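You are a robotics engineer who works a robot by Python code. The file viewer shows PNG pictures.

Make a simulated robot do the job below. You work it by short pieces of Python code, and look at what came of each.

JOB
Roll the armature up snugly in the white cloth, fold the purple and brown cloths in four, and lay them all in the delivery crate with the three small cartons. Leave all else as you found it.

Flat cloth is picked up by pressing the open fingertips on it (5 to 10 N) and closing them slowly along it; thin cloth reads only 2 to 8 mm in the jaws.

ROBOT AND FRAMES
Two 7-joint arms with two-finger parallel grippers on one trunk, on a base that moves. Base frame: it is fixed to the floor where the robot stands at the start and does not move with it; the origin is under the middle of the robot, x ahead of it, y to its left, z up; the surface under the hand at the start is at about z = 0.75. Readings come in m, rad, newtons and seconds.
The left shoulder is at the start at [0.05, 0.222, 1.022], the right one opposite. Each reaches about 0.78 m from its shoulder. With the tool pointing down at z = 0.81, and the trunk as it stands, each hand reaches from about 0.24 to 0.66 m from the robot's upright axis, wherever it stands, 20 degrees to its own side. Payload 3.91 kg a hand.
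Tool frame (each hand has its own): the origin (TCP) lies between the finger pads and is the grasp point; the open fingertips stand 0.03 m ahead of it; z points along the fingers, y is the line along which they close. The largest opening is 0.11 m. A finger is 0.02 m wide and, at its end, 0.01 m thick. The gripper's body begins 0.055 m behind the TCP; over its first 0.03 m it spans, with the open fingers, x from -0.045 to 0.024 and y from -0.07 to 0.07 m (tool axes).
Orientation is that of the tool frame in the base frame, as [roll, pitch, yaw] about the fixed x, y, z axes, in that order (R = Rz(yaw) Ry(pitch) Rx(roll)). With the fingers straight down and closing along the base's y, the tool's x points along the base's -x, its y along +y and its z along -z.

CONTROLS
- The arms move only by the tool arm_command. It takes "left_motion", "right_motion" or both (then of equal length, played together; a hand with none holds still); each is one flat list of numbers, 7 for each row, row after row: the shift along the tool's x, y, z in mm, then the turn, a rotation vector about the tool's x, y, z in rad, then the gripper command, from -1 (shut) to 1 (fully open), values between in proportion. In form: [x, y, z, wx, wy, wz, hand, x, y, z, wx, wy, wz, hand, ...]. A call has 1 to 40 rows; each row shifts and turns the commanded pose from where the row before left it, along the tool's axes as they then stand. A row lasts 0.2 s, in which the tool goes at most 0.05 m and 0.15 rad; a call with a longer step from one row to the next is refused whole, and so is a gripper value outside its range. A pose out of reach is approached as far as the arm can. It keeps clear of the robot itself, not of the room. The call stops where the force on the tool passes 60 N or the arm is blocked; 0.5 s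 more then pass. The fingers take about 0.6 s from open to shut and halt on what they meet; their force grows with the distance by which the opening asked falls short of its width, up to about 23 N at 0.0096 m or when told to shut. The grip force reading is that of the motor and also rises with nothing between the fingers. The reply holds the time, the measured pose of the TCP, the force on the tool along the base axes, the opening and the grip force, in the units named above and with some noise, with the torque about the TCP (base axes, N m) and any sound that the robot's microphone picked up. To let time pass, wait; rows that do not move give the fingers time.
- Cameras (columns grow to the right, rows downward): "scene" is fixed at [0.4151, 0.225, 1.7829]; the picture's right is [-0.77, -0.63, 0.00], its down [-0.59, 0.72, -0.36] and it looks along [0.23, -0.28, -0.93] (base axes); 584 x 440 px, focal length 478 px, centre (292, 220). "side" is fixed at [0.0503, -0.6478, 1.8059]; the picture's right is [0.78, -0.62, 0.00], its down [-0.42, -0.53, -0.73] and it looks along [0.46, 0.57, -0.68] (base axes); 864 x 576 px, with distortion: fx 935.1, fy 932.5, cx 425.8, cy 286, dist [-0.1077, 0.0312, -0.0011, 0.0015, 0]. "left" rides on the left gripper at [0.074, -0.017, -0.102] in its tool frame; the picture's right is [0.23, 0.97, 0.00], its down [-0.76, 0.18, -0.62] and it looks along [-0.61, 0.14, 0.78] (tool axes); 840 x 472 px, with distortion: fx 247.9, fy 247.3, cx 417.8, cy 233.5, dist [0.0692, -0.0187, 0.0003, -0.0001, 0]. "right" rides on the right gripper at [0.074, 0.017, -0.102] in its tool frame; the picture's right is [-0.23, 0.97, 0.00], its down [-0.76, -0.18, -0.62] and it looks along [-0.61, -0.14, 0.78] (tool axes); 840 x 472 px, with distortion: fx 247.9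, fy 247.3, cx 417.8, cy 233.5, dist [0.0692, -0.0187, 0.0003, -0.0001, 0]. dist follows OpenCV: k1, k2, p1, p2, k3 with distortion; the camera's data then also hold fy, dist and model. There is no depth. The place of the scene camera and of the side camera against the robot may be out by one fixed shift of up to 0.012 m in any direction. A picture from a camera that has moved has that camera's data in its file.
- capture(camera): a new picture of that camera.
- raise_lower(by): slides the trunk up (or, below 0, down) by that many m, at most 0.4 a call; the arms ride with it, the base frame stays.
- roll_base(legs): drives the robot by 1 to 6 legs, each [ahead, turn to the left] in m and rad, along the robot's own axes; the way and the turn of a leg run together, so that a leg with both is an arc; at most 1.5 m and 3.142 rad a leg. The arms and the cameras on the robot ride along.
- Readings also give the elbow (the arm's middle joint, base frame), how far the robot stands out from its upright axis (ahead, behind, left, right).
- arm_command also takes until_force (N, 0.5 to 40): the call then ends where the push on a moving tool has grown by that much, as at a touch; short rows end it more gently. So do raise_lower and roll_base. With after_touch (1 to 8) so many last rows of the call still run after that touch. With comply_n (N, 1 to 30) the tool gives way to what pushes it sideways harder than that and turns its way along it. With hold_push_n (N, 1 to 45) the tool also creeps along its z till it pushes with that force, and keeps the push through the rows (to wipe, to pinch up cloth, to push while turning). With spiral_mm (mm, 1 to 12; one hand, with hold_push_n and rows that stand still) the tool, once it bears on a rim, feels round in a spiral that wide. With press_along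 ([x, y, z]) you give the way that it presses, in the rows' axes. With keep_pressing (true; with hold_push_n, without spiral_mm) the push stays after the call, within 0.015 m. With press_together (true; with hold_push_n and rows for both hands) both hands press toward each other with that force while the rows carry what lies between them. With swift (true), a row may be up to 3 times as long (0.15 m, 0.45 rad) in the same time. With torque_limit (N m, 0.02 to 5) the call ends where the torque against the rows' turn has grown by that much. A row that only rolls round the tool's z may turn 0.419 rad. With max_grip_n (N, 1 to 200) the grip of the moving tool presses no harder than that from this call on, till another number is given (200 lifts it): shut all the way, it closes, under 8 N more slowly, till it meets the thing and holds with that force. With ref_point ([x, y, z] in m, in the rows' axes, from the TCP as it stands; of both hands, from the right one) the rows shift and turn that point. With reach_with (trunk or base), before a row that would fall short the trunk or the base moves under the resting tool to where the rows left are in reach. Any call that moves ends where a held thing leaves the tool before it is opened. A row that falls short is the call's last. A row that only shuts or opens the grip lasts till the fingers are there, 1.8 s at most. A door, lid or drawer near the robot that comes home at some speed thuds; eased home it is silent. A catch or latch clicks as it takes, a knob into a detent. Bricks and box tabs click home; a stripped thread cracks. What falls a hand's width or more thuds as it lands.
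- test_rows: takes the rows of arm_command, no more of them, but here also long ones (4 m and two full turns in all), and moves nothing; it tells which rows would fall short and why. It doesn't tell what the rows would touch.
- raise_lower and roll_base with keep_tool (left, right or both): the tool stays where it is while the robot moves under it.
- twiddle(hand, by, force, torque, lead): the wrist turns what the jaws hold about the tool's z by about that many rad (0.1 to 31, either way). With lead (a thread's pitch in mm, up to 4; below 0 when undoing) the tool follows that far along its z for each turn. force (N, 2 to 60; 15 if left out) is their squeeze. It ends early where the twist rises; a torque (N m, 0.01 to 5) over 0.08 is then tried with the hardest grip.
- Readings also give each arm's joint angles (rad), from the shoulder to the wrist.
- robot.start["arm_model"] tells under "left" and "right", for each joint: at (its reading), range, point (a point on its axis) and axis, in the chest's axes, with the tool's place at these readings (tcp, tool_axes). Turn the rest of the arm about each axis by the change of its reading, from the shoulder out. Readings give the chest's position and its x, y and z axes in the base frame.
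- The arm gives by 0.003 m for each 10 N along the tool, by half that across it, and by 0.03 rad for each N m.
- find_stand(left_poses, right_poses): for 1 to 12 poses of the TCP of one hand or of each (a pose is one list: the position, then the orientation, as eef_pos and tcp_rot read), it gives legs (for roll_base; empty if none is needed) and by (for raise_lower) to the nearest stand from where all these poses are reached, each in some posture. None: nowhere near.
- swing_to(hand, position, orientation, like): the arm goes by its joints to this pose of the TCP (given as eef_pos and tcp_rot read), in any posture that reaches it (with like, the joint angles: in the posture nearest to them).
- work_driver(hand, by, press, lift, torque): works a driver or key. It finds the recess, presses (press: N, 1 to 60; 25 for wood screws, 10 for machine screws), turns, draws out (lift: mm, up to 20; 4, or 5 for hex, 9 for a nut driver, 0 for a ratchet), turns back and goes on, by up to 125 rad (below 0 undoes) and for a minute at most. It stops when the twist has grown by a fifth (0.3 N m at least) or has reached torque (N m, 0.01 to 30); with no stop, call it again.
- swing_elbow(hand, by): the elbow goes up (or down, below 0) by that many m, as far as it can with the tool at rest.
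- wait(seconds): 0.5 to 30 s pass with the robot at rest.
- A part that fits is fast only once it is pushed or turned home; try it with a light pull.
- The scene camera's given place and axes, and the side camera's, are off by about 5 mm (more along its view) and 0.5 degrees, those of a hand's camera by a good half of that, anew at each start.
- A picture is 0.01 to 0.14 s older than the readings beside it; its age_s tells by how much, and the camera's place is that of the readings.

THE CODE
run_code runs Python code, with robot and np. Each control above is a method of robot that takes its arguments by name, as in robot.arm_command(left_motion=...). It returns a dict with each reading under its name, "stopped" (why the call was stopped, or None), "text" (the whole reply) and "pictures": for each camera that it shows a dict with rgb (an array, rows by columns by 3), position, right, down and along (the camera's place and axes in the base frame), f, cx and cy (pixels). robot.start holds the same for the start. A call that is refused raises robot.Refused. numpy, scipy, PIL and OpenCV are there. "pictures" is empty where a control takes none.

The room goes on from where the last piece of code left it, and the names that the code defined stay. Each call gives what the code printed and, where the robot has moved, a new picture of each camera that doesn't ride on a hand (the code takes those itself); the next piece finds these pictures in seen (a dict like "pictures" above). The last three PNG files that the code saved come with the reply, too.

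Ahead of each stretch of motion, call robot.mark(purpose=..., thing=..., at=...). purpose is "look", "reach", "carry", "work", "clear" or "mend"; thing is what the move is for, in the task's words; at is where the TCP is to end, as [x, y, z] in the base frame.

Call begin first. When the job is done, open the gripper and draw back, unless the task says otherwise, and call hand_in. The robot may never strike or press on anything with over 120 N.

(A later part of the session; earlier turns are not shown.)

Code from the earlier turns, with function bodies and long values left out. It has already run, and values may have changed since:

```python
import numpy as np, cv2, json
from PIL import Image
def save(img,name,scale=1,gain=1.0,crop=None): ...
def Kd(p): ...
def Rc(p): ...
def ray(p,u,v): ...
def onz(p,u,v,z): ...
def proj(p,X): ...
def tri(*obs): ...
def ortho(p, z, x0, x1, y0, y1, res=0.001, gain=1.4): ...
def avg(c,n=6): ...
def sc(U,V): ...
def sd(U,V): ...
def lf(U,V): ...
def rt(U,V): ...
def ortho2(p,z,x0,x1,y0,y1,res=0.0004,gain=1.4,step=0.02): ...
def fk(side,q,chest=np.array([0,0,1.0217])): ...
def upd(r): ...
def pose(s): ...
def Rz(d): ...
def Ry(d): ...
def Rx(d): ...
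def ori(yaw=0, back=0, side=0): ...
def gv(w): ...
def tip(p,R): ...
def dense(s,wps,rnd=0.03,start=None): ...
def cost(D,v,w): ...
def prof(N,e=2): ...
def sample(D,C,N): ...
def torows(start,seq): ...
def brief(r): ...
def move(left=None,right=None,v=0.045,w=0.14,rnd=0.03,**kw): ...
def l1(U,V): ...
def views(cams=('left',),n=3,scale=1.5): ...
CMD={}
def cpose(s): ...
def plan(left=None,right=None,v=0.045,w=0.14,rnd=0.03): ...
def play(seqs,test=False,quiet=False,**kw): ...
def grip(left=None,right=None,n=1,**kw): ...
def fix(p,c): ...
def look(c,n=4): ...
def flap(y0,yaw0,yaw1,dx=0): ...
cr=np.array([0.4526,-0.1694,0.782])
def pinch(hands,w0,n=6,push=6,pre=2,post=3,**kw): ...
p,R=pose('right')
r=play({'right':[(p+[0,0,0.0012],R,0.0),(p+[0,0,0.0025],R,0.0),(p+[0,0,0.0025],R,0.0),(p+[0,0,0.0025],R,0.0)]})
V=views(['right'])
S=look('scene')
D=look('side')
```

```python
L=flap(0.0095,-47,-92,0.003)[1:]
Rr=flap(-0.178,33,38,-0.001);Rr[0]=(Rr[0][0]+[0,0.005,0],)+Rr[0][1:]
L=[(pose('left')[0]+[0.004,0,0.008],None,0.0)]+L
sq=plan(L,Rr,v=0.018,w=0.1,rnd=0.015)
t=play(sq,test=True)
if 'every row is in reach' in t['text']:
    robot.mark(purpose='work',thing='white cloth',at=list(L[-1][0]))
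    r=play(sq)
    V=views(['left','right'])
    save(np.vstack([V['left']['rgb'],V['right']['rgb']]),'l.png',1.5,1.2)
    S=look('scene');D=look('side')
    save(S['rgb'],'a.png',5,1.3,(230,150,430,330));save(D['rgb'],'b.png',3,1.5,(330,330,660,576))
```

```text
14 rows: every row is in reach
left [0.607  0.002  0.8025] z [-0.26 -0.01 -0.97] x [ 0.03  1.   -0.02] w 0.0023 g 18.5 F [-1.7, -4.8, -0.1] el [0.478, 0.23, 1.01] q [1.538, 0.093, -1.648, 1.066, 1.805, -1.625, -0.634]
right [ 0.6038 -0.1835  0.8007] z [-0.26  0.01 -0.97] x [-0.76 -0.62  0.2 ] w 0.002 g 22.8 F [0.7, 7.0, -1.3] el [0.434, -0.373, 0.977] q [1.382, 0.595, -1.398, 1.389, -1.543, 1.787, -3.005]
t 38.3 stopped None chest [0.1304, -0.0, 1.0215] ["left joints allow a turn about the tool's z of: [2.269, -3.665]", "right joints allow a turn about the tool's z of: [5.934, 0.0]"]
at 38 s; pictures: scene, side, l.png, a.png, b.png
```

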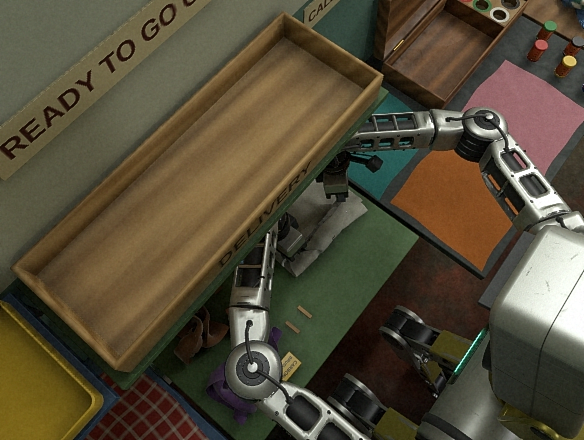

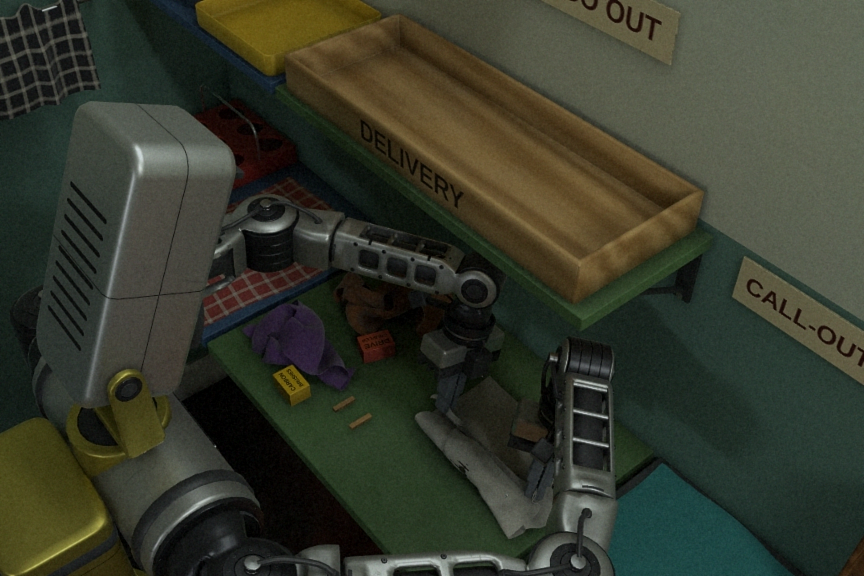

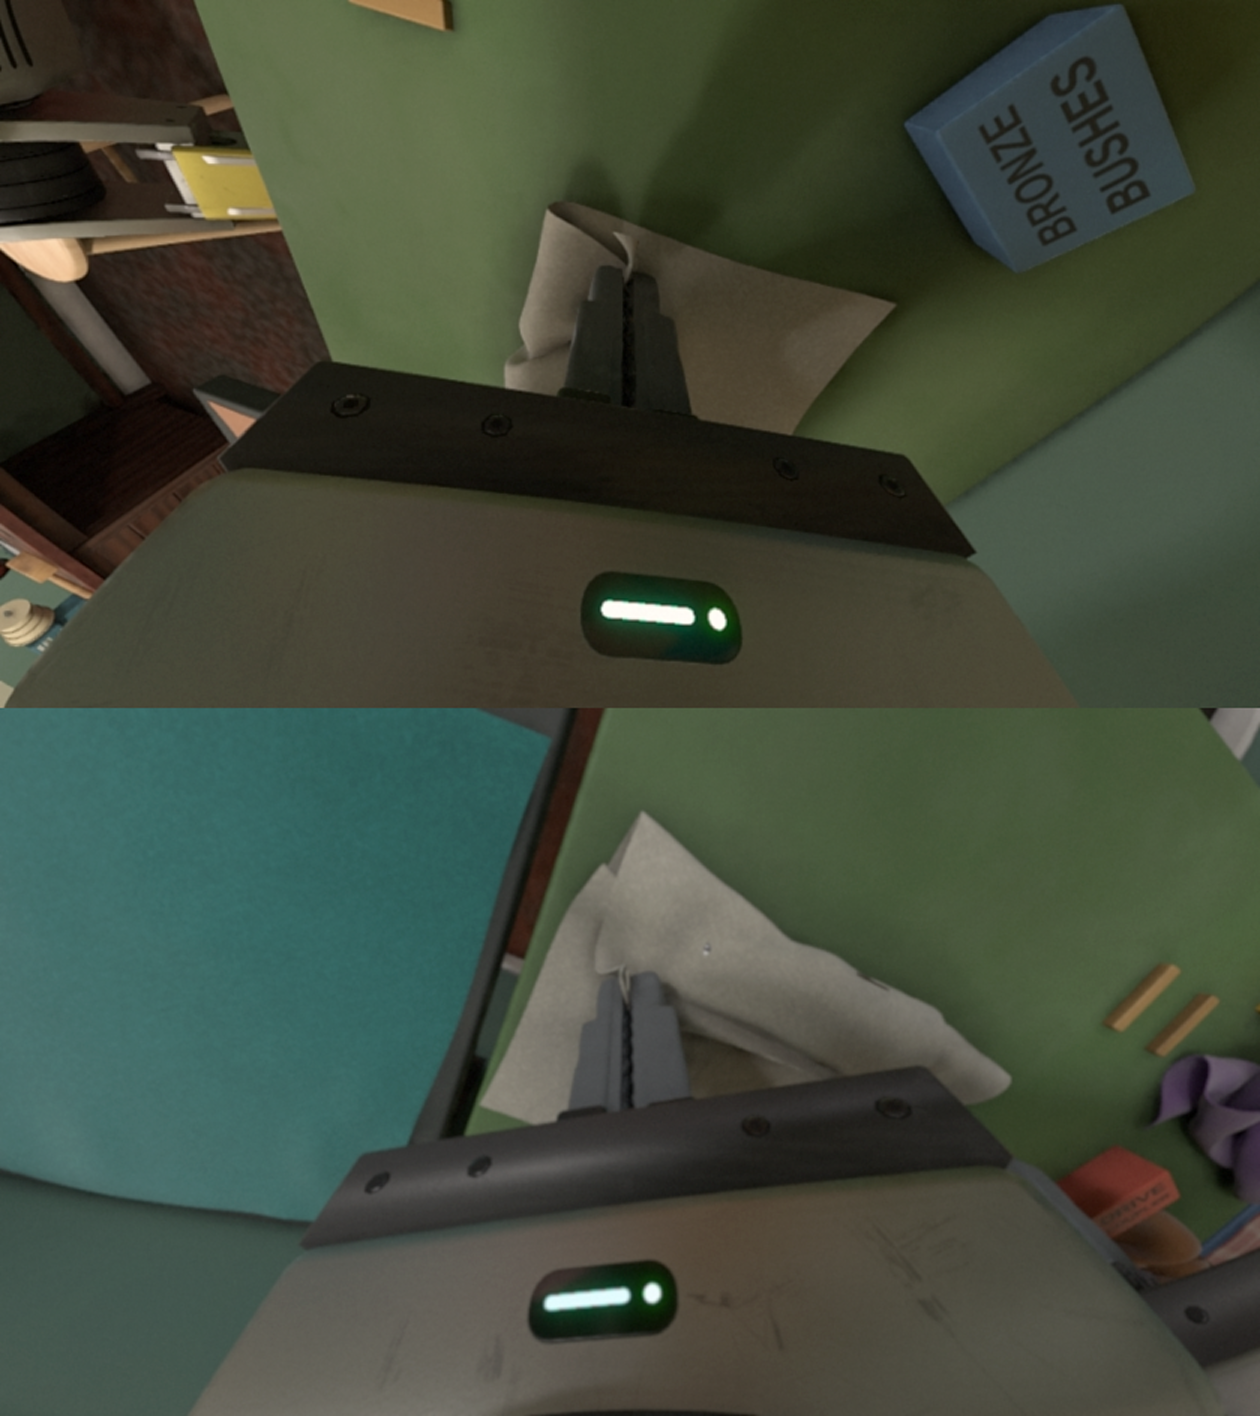

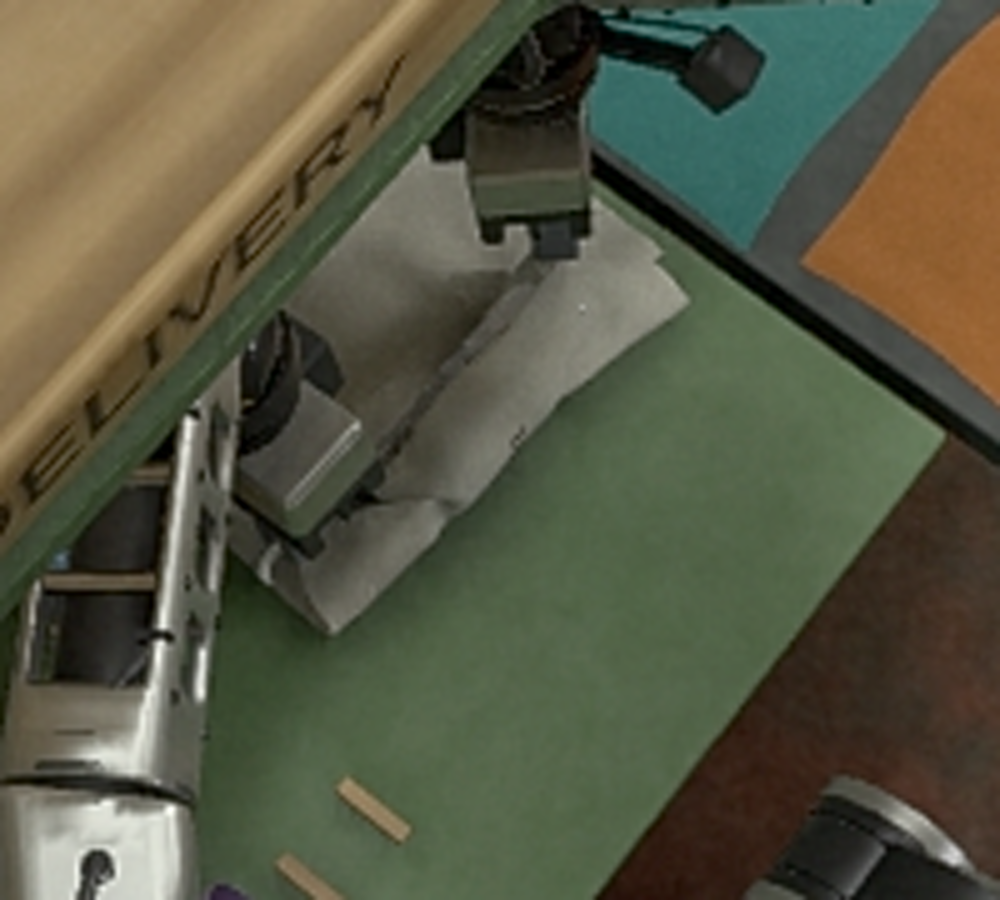

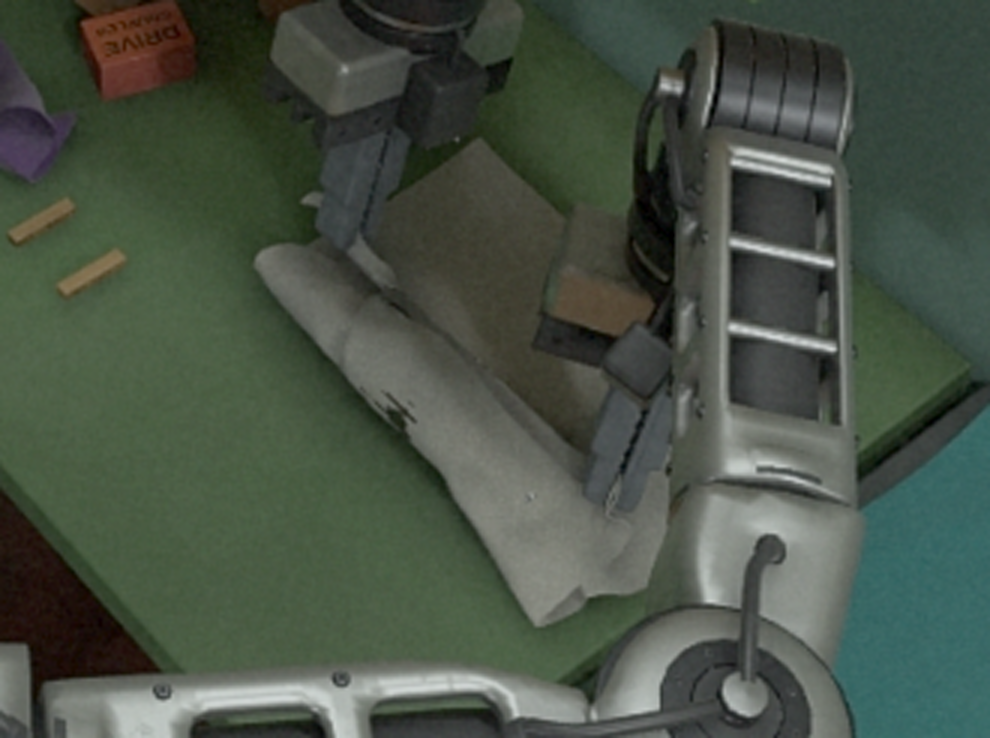

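```python
pl,Rl=cpose('left');pr,Rr_=cpose('right')
robot.mark(purpose='clear',thing='white cloth',at=list(pl+[0.0,0.03,0.06]))
r=move(left=[(pl+[0.003,-0.003,-0.008],)],right=[(pr+[0.003,0.004,-0.008],)],v=0.006,quiet=True)
pl,Rl=cpose('left');pr,Rr_=cpose('right')
r=play({'left':[(pl+[0.003,0,0],Rl,0.012),(pl+[0.008,0,0],Rl,0.026),(pl+[0.008,0,0],Rl,0.026)],'right':[(pr+[0.002,0,0],Rr_,0.012),(pr+[0.004,-0.002,0],Rr_,0.026),(pr+[0.004,-0.002,0],Rr_,0.026)]},quiet=True)
r=move(left=[(pl+[0.012,0.005,0.035],),([0.59,0.04,0.86],ori(-92,0))],right=[(pr+[0.008,-0.003,0.035],),([0.585,-0.17,0.865],ori(10,0),0.04)],v=0.025,rnd=0.015)
def shots(cams=('left','right'),box=(0.45,0.76,-0.26,0.08),z=0.775):
    global V,S,D
    V=views(cams);S=look('scene');D=look('side')
    save(np.vstack([V[c]['rgb'] for c in cams]),'l.png',1.5,1.3)
    Image.fromarray(np.hstack([ortho2(S,z,*box,0.0005),ortho2(D,z,*box,0.0005)])).save('a.png')
shots()
save(D['rgb'],'b.png',3,1.5,(330,330,660,576))
```

```text
left [0.59   0.0406 0.8601] z [-0.    0.01 -1.  ] x [0.03 1.   0.  ] w 0.0261 g 0.1 F [-0.3, -1.2, -2.0] el [0.466, 0.3, 1.06] q [1.716, 0.33, -1.667, 1.532, 1.709, -1.532, -0.408]
right [ 0.5831 -0.1715  0.8633] z [-0.01 -0.01 -1.  ] x [-0.99 -0.16  0.01] w 0.0397 g 0.1 F [-0.3, -1.1, -1.9] el [0.418, -0.403, 1.014] q [1.531, 0.716, -1.408, 1.74, -1.58, 1.719, -2.283]
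t 42.1 stopped None chest [0.1305, 0.0, 1.0202] ["left joints allow a turn about the tool's z of: [2.443, -3.491]", "right joints allow a turn about the tool's z of: [5.236, -0.698]"]
at 42 s; pictures: scene, side, l.png, a.png, b.png
```

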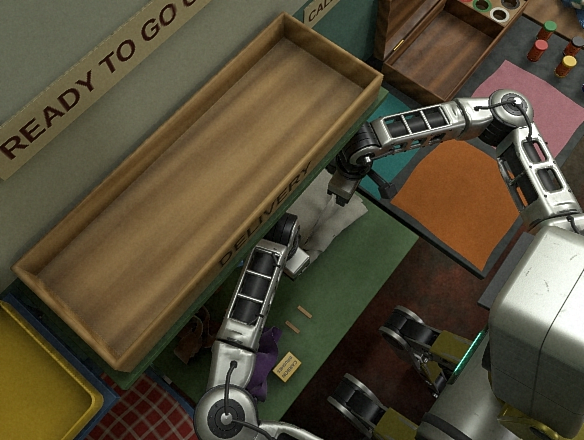

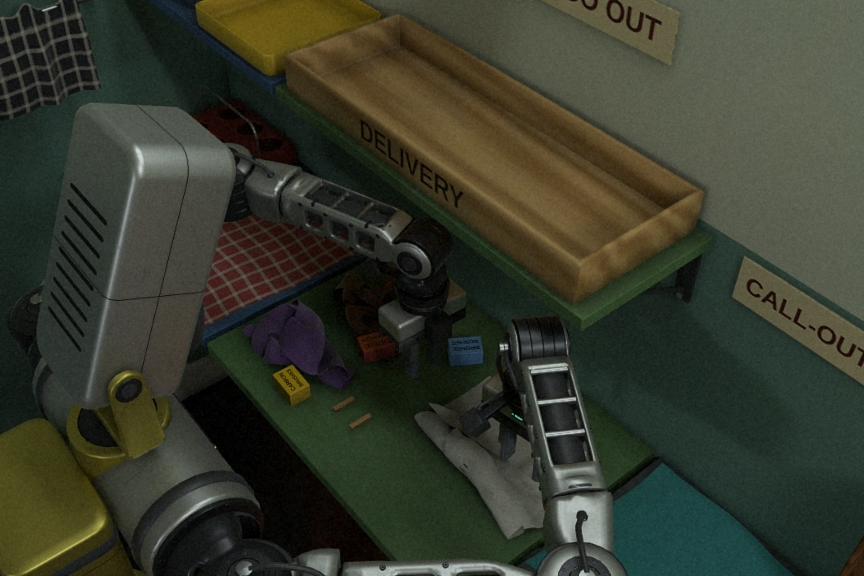

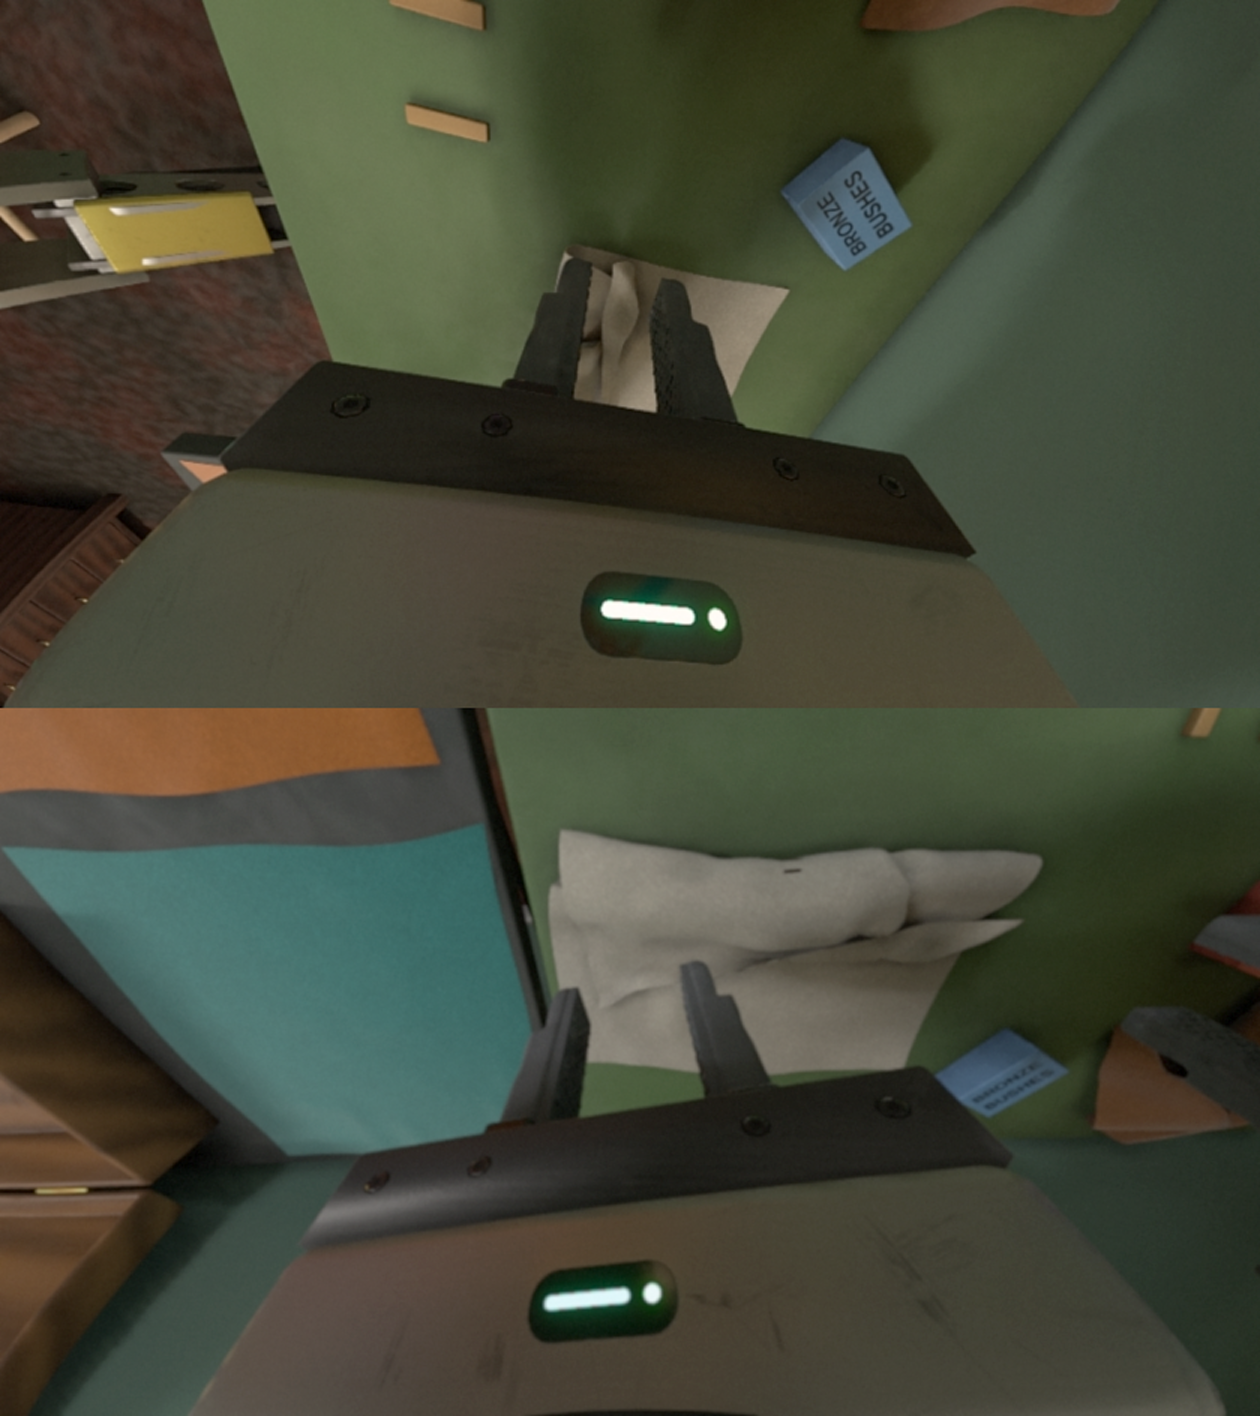

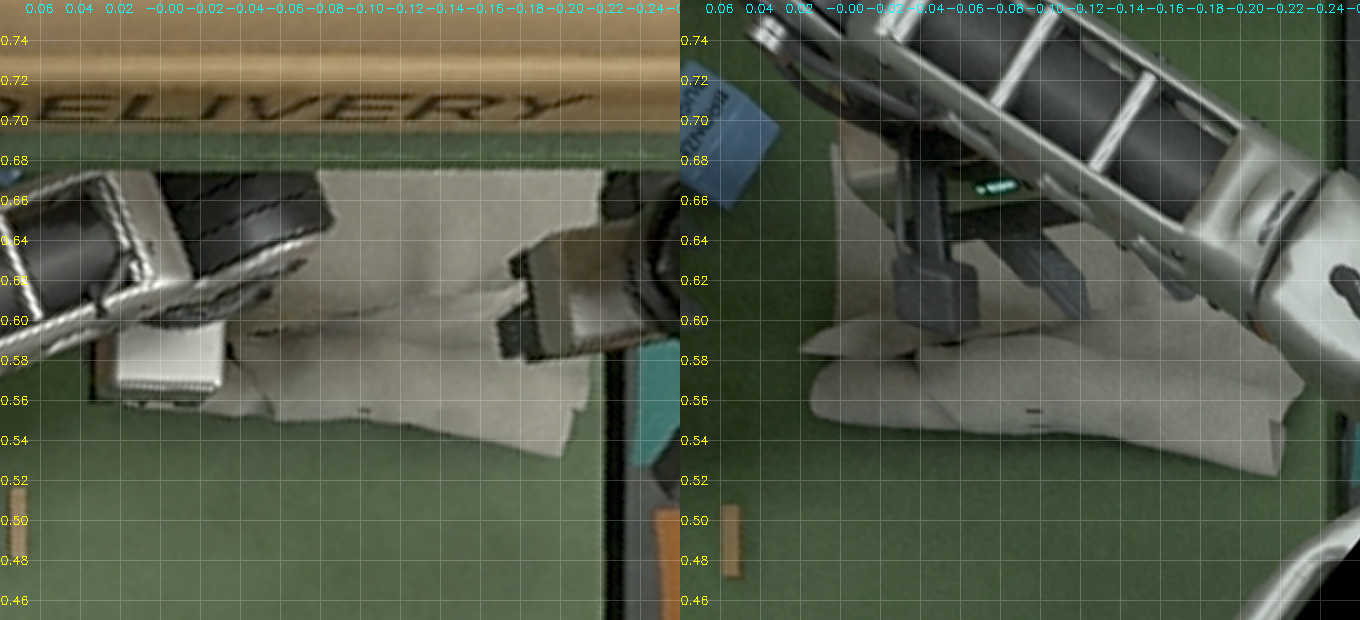

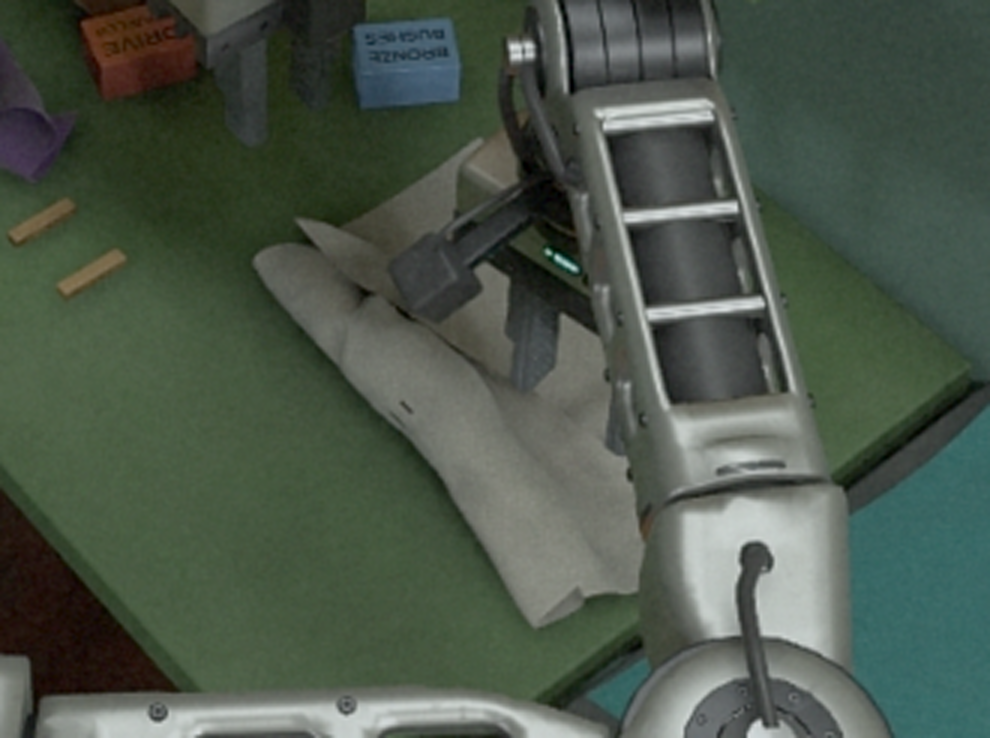

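```python
Image.fromarray(np.vstack([ortho2(V['right'],0.79,0.5,0.72,-0.26,0.06,0.0003),ortho2(V['right'],0.754,0.5,0.72,-0.26,0.06,0.0003)])).save('a.png')
print(tri((V['right'],(792+.5)/1.5-.5,(871-708+.5)/1.5-.5),(D,330+(406+.5)/3-.5,330+(407+.5)/3-.5)))
save(V['right']['rgb'],'b.png',3.5,1.0,(340,50,720,280))
```

```text
(array([ 0.5547, -0.0948,  0.7734]), [0.0014, 0.0014])
at 42 s; pictures: a.png, b.png
```

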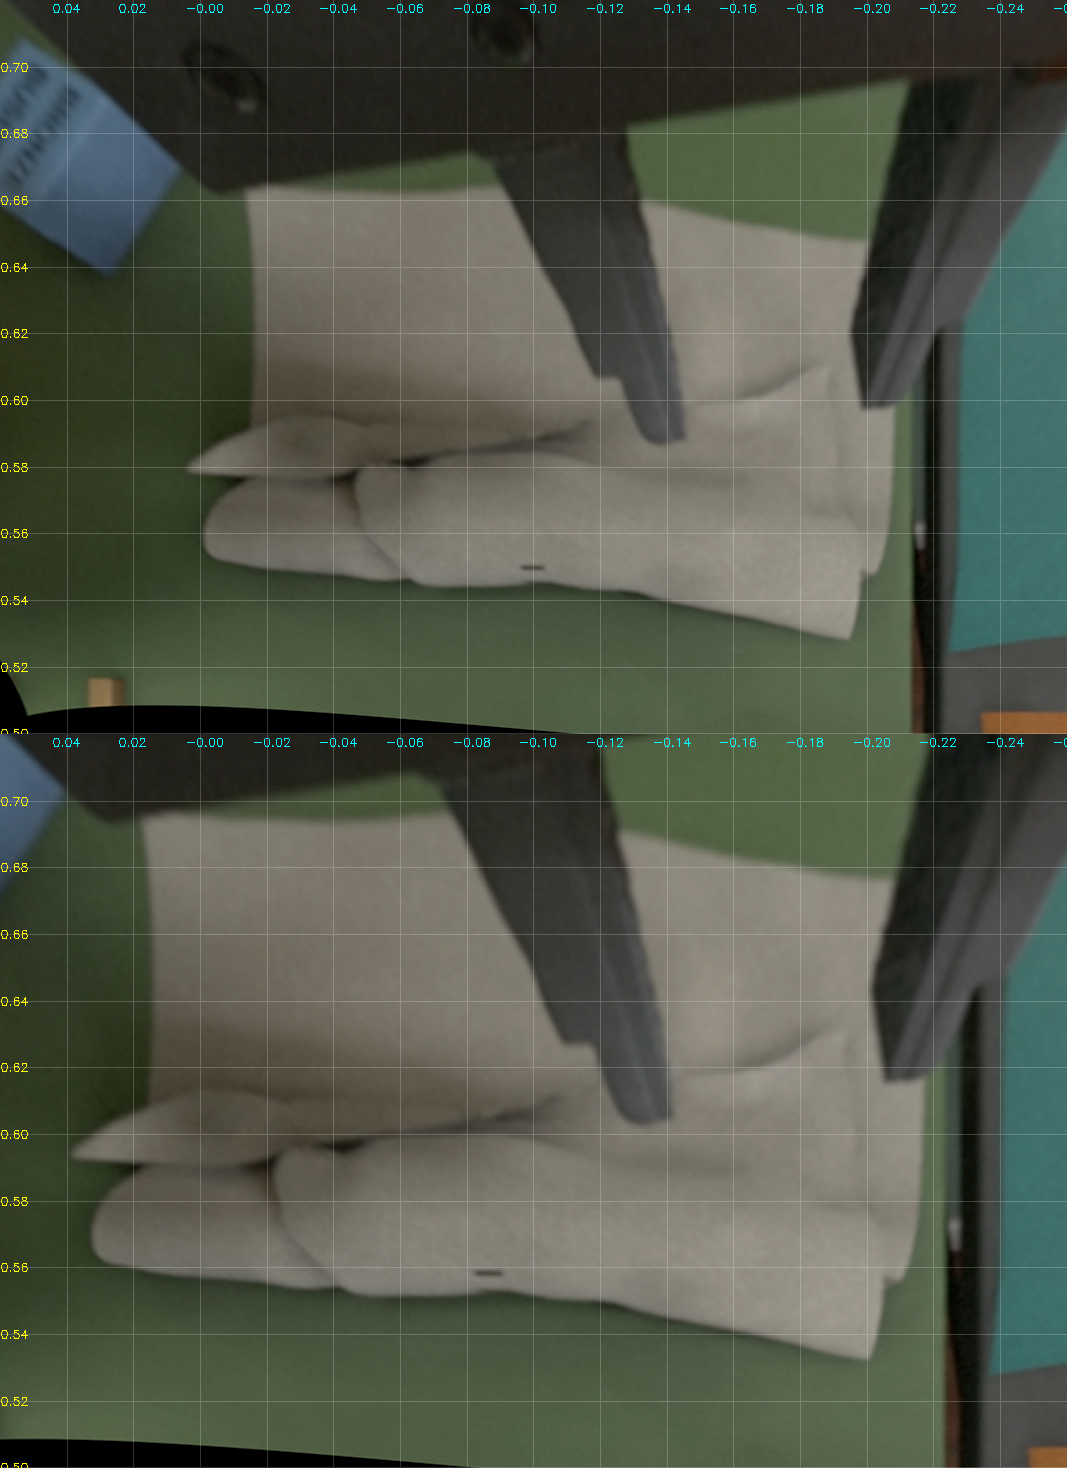

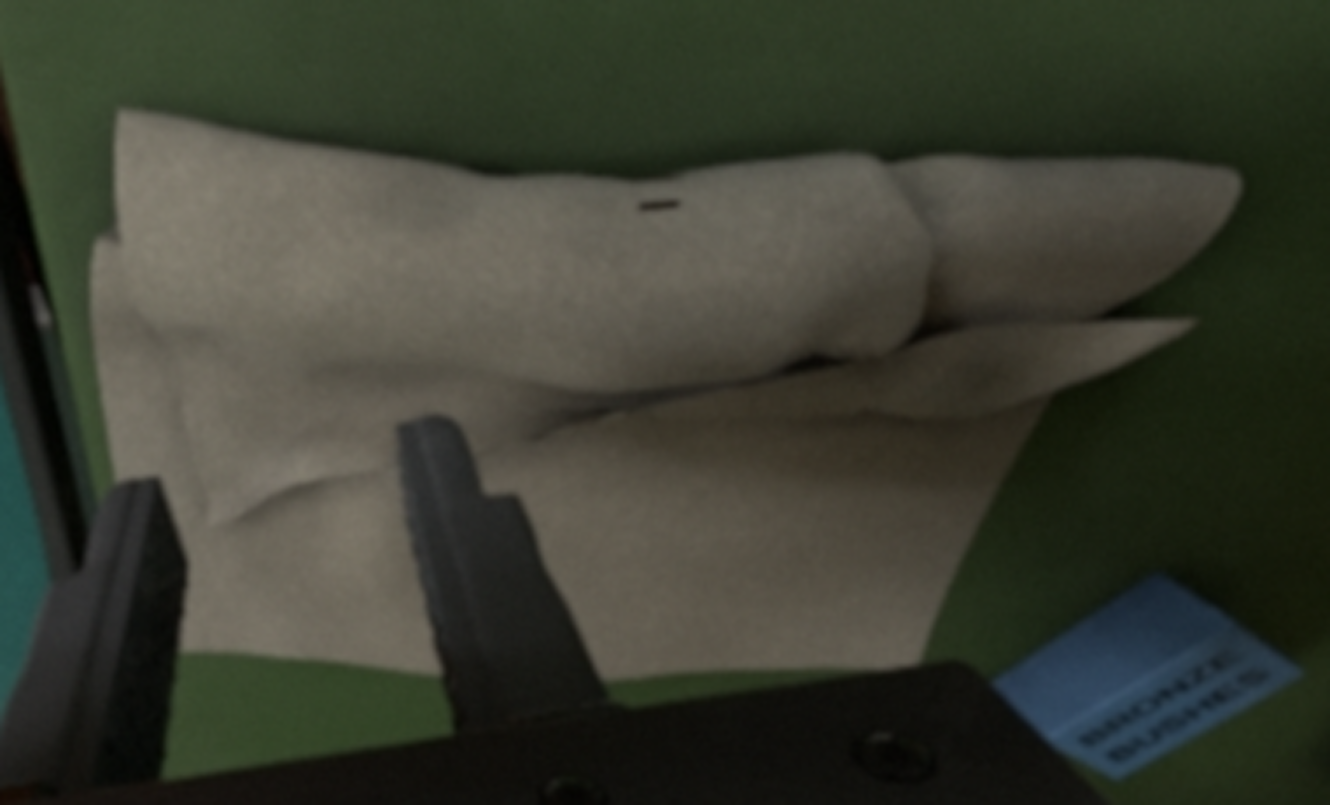

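```python
def plate(cx,cy,th,d,gap=0.0,Rr=0.022,cz=0.771,skew=-3):
    R=Rz(skew)@ori(180,90-th);n=-R[:,0]
    tp=np.array([cx,cy,cz])-(Rr+0.01+gap)*n+d*R[:,2]
    return tip(tp,R),R
def stroke(cx,cy,th0=15,th1=30,d0=0.004,d1=0.05,N=14,skew=-3,gap=0.0,Rr=0.022):
    out=[];u=prof(N)[0]
    for f in u:
        th=th0+(th1-th0)*f;d=d0+(d1-d0)*f;s=(d-d0)+Rr*np.radians(th-th0)
        out.append(plate(cx+s*np.cos(np.radians(skew)),cy+s*np.sin(np.radians(skew)),th,d,gap,Rr,skew=skew)+(0.022,))
    return out
p1,R1=plate(0.574,-0.092,15,0.005,0.012)
Lw=[([0.57,-0.02,0.865],ori(-140,35),0.022),(p1+[-0.003,0.005,0.025],R1),(p1,)]
Rw=[([0.58,-0.31,0.875],ori(0),0.07)]
sq=plan(Lw,Rw)
t=play(sq,test=True)
st=stroke(0.574,-0.092)
t=play({'left':sq['left']+st},test=True)
print(p1,st[-1][0])
```

```text
17 rows: every row is in reach
31 rows: every row is in reach
[ 0.56125738 -0.09133219  0.81997121] [ 0.6589635  -0.09645275  0.78871281]
at 42 s; pictures: scene, side
```

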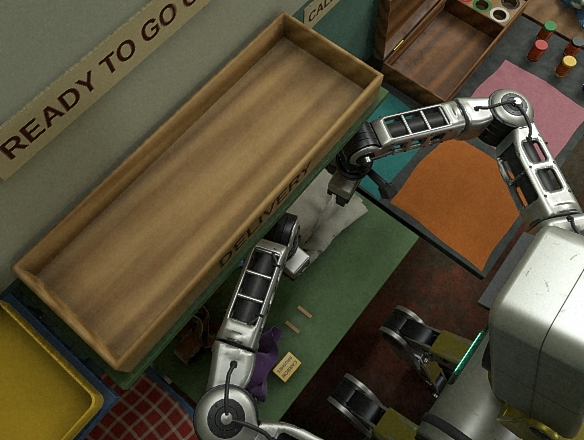

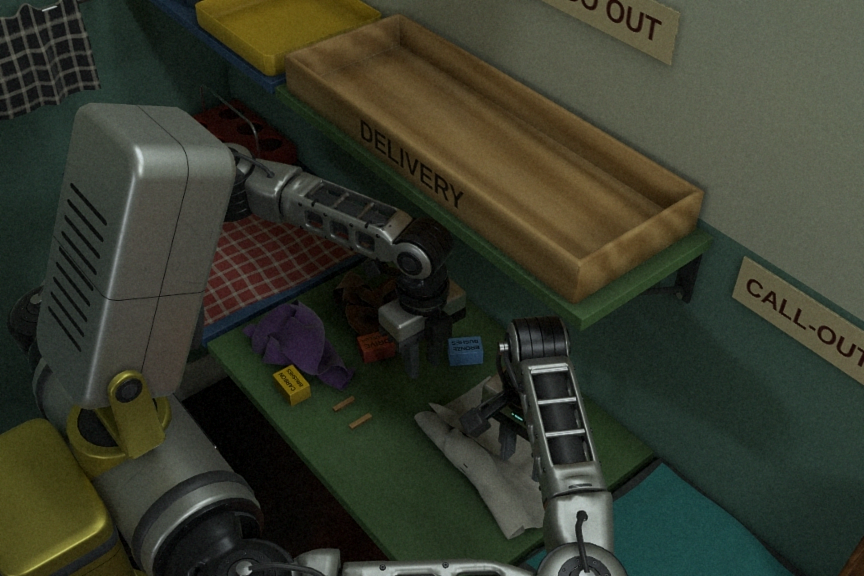

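```python
robot.mark(purpose='reach',thing='armature in the white cloth',at=list(p1))
r=play(sq)
shots()
save(D['rgb'],'b.png',3,1.5,(330,330,660,576))
```

```text
left [ 0.5619 -0.0904  0.82  ] z [ 0.97 -0.05 -0.26] x [ 0.26 -0.02  0.97] w 0.0232 g 0.1 F [0.0, 0.6, -1.1] el [0.463, 0.13, 1.046] q [1.7, -0.258, -2.189, 1.81, 0.436, -1.724, -0.822]
right [ 0.5758 -0.3113  0.8748] z [-0.  0. -1.] x [-1.    0.01  0.  ] w 0.0696 g 0.0 F [-0.4, -0.3, -3.9] el [0.342, -0.473, 1.017] q [1.522, 1.063, -1.363, 1.738, -1.564, 1.742, -2.459]
t 46.0 stopped None chest [0.1303, -0.0, 1.0208] ["left joints allow a turn about the tool's z of: [2.269, -5.061]", "right joints allow a turn about the tool's z of: [5.411, -0.524]"]
at 46 s; pictures: scene, side, l.png, a.png, b.png
```

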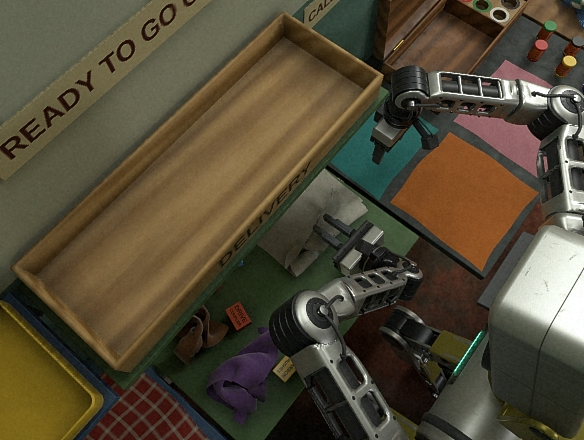

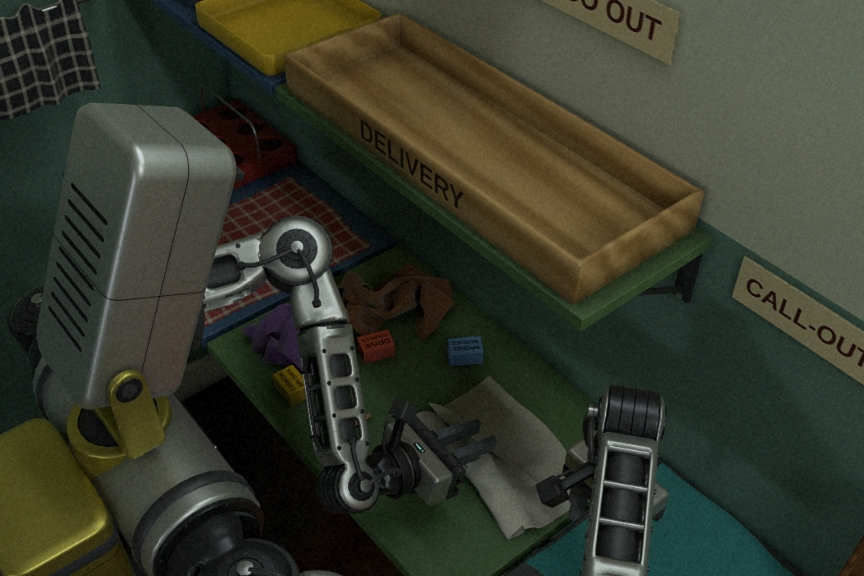

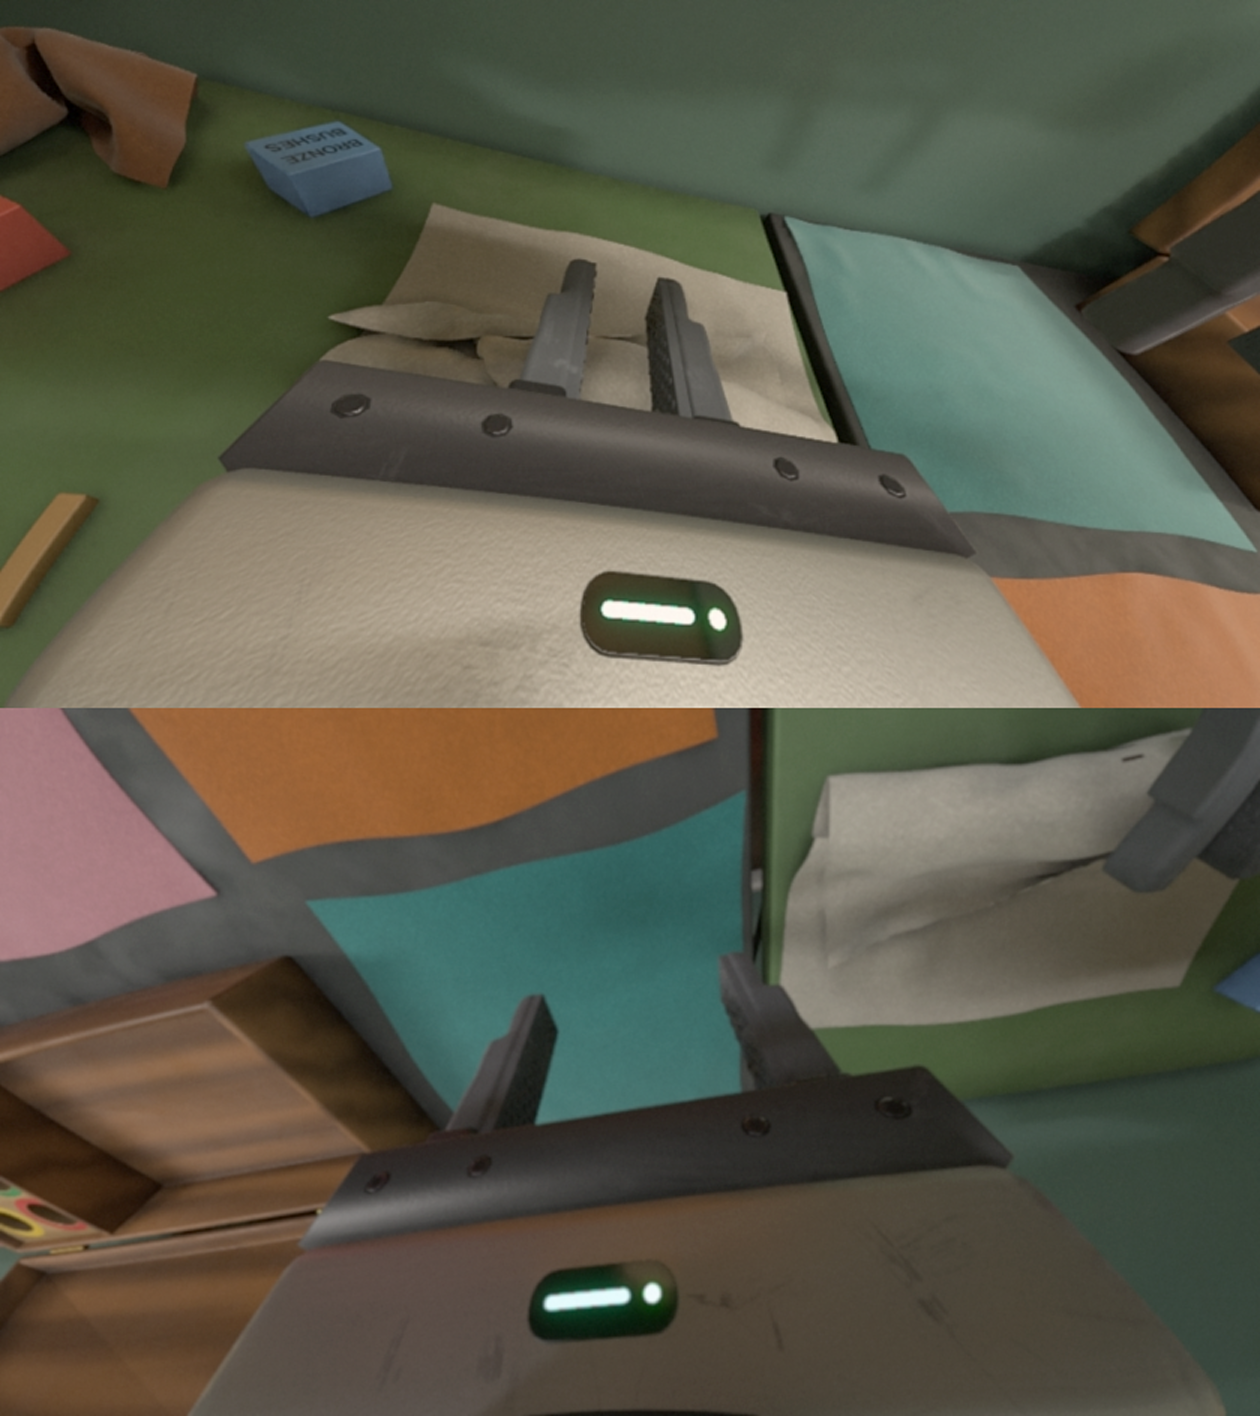

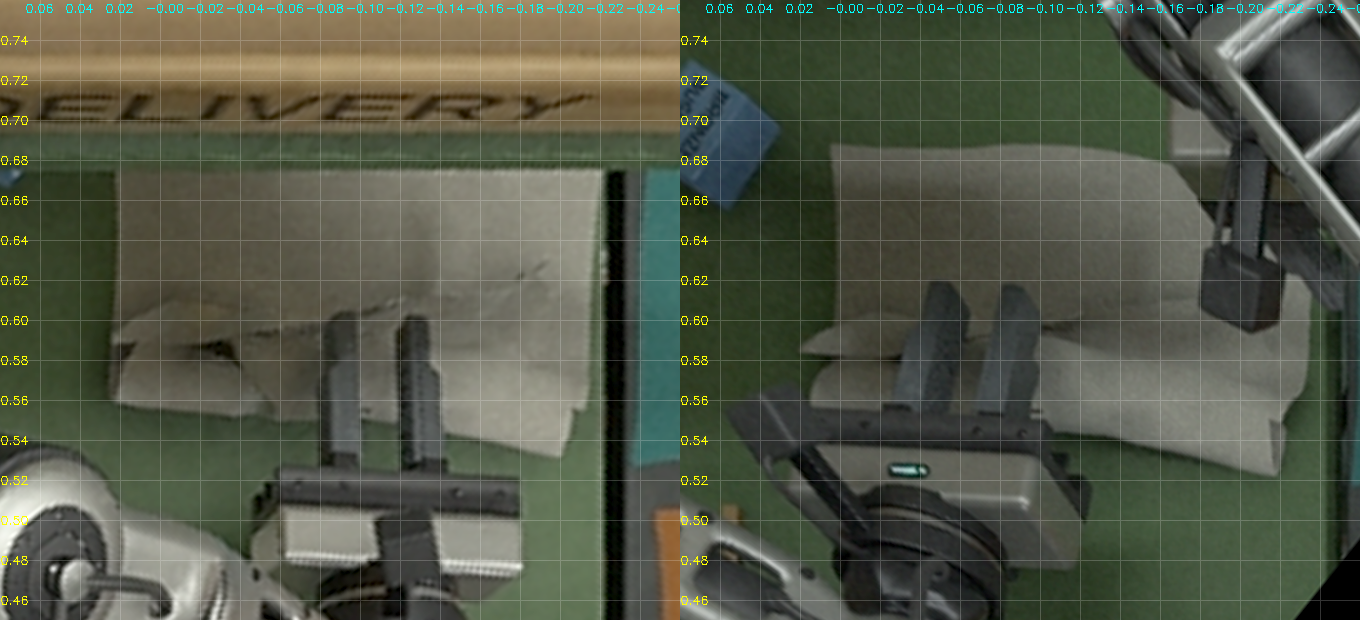

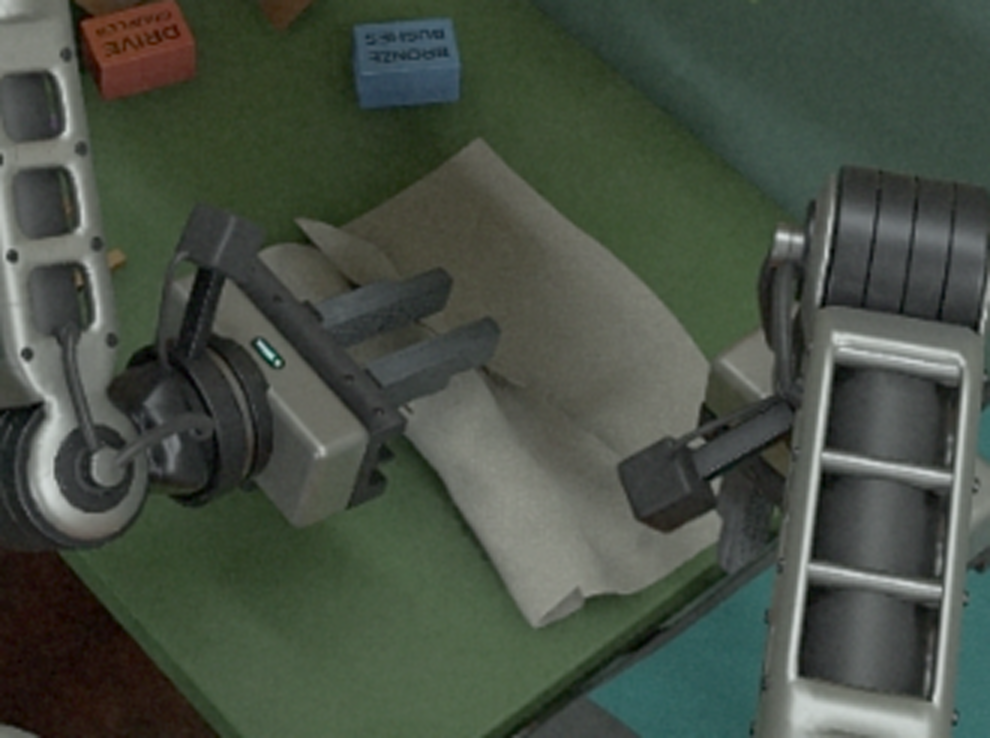

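```python
robot.mark(purpose='work',thing='armature in the white cloth',at=list(st[-1][0]))
p0,R0_=plate(0.574,-0.092,15,0.005,-0.006)
r=move(left=[(p0,R0_)],v=0.004,until_force=5)
pm,Rm=pose('left');pn,Rn=plate(0.574,-0.092,15,0.005,0)
print('gap at touch',(pm-pn)@Rn[:,0])
```

```text
left [ 0.558  -0.0901  0.8043] z [ 0.97 -0.05 -0.25] x [ 0.25 -0.01  0.97] w 0.0223 g 0.0 F [1.4, 0.0, -1.0] el [0.468, 0.143, 1.009] q [1.567, -0.213, -2.152, 1.791, 0.307, -1.775, -0.906]
right [ 0.5758 -0.3113  0.8743] z [-0.01 -0.   -1.  ] x [-1.    0.01  0.  ] w 0.0696 g 0.0 F [-1.7, -0.9, -1.4] el [0.342, -0.473, 1.017] q [1.52, 1.061, -1.363, 1.738, -1.566, 1.742, -2.459]
t 48.2 stopped stopped in row 7 (left hand): the force on the tool changed by as much as was asked; the commanded pose now lies on the row's line, as far along as the tool got chest [0.1303, -0.0, 1.0209] ["left joints allow a turn about the tool's z of: [2.269, -4.887]", "stopped in row 7 (left hand): the force on the tool changed by as much as was asked; the commanded pose now lies on the row's line, as far along as the tool got"]
gap at touch -0.003995835996332374
at 48 s; pictures: scene, side
```

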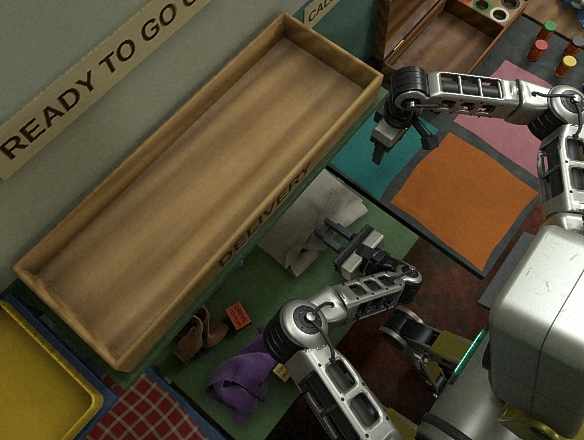

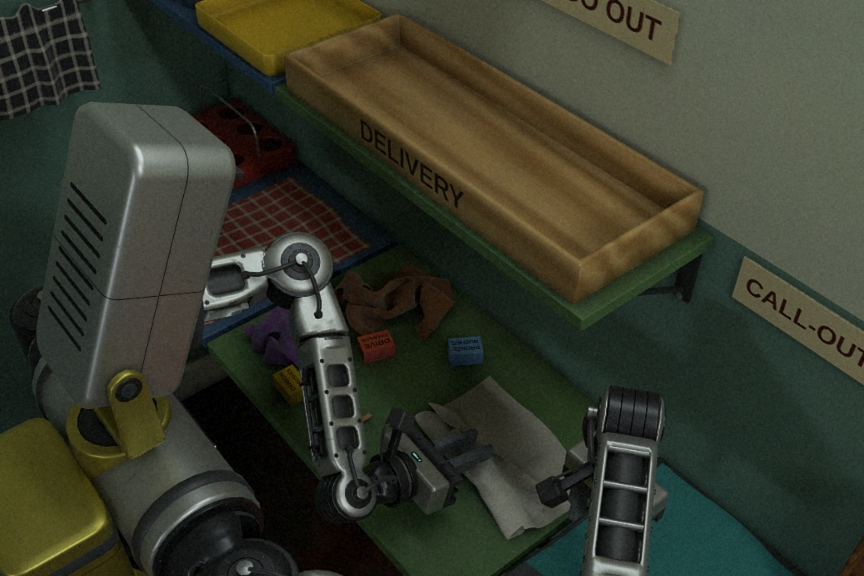

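```python
def rel(seq,nom):
    # shift a nominal sequence so that it starts at the present commanded pose
    p,R=cpose('left');return [(q+(p-nom[0]),Q@nom[1].T@R,w) for q,Q,w in seq]
st=stroke(0.574,-0.092,d0=0.005,d1=0.05,N=16,Rr=0.02)
nom=plate(0.574,-0.092,15,0.005,0,0.02)
sq1=rel([nom+(0.022,)]*2+st,nom)
r=play({'left':sq1},hold_push_n=6,press_along=[-1,0,0])
print('end vs plan',(pose('left')[0]-sq1[-1][0]).round(4))
shots()
save(D['rgb'],'b.png',3,1.5,(330,330,660,576))
```

```text
left [ 0.6527 -0.0957  0.7799] z [ 0.87 -0.04 -0.5 ] x [ 0.5  -0.03  0.87] w 0.0223 g 0.1 F [-0.5, -0.4, 7.3] el [0.473, 0.168, 1.007] q [1.555, -0.124, -2.056, 1.47, 0.499, -1.316, -1.162]
right [ 0.5755 -0.3113  0.8748] z [-0.01 -0.   -1.  ] x [-1.    0.01  0.  ] w 0.0696 g 0.1 F [-1.4, -0.8, -1.6] el [0.342, -0.473, 1.017] q [1.52, 1.061, -1.363, 1.738, -1.566, 1.742, -2.459]
t 52.1 stopped None chest [0.1299, -0.0, 1.021] ["left joints allow a turn about the tool's z of: [2.094, -4.538]"]
end vs plan [-0.0041 -0.0004 -0.0049]
at 52 s; pictures: scene, side, l.png, a.png, b.png
```

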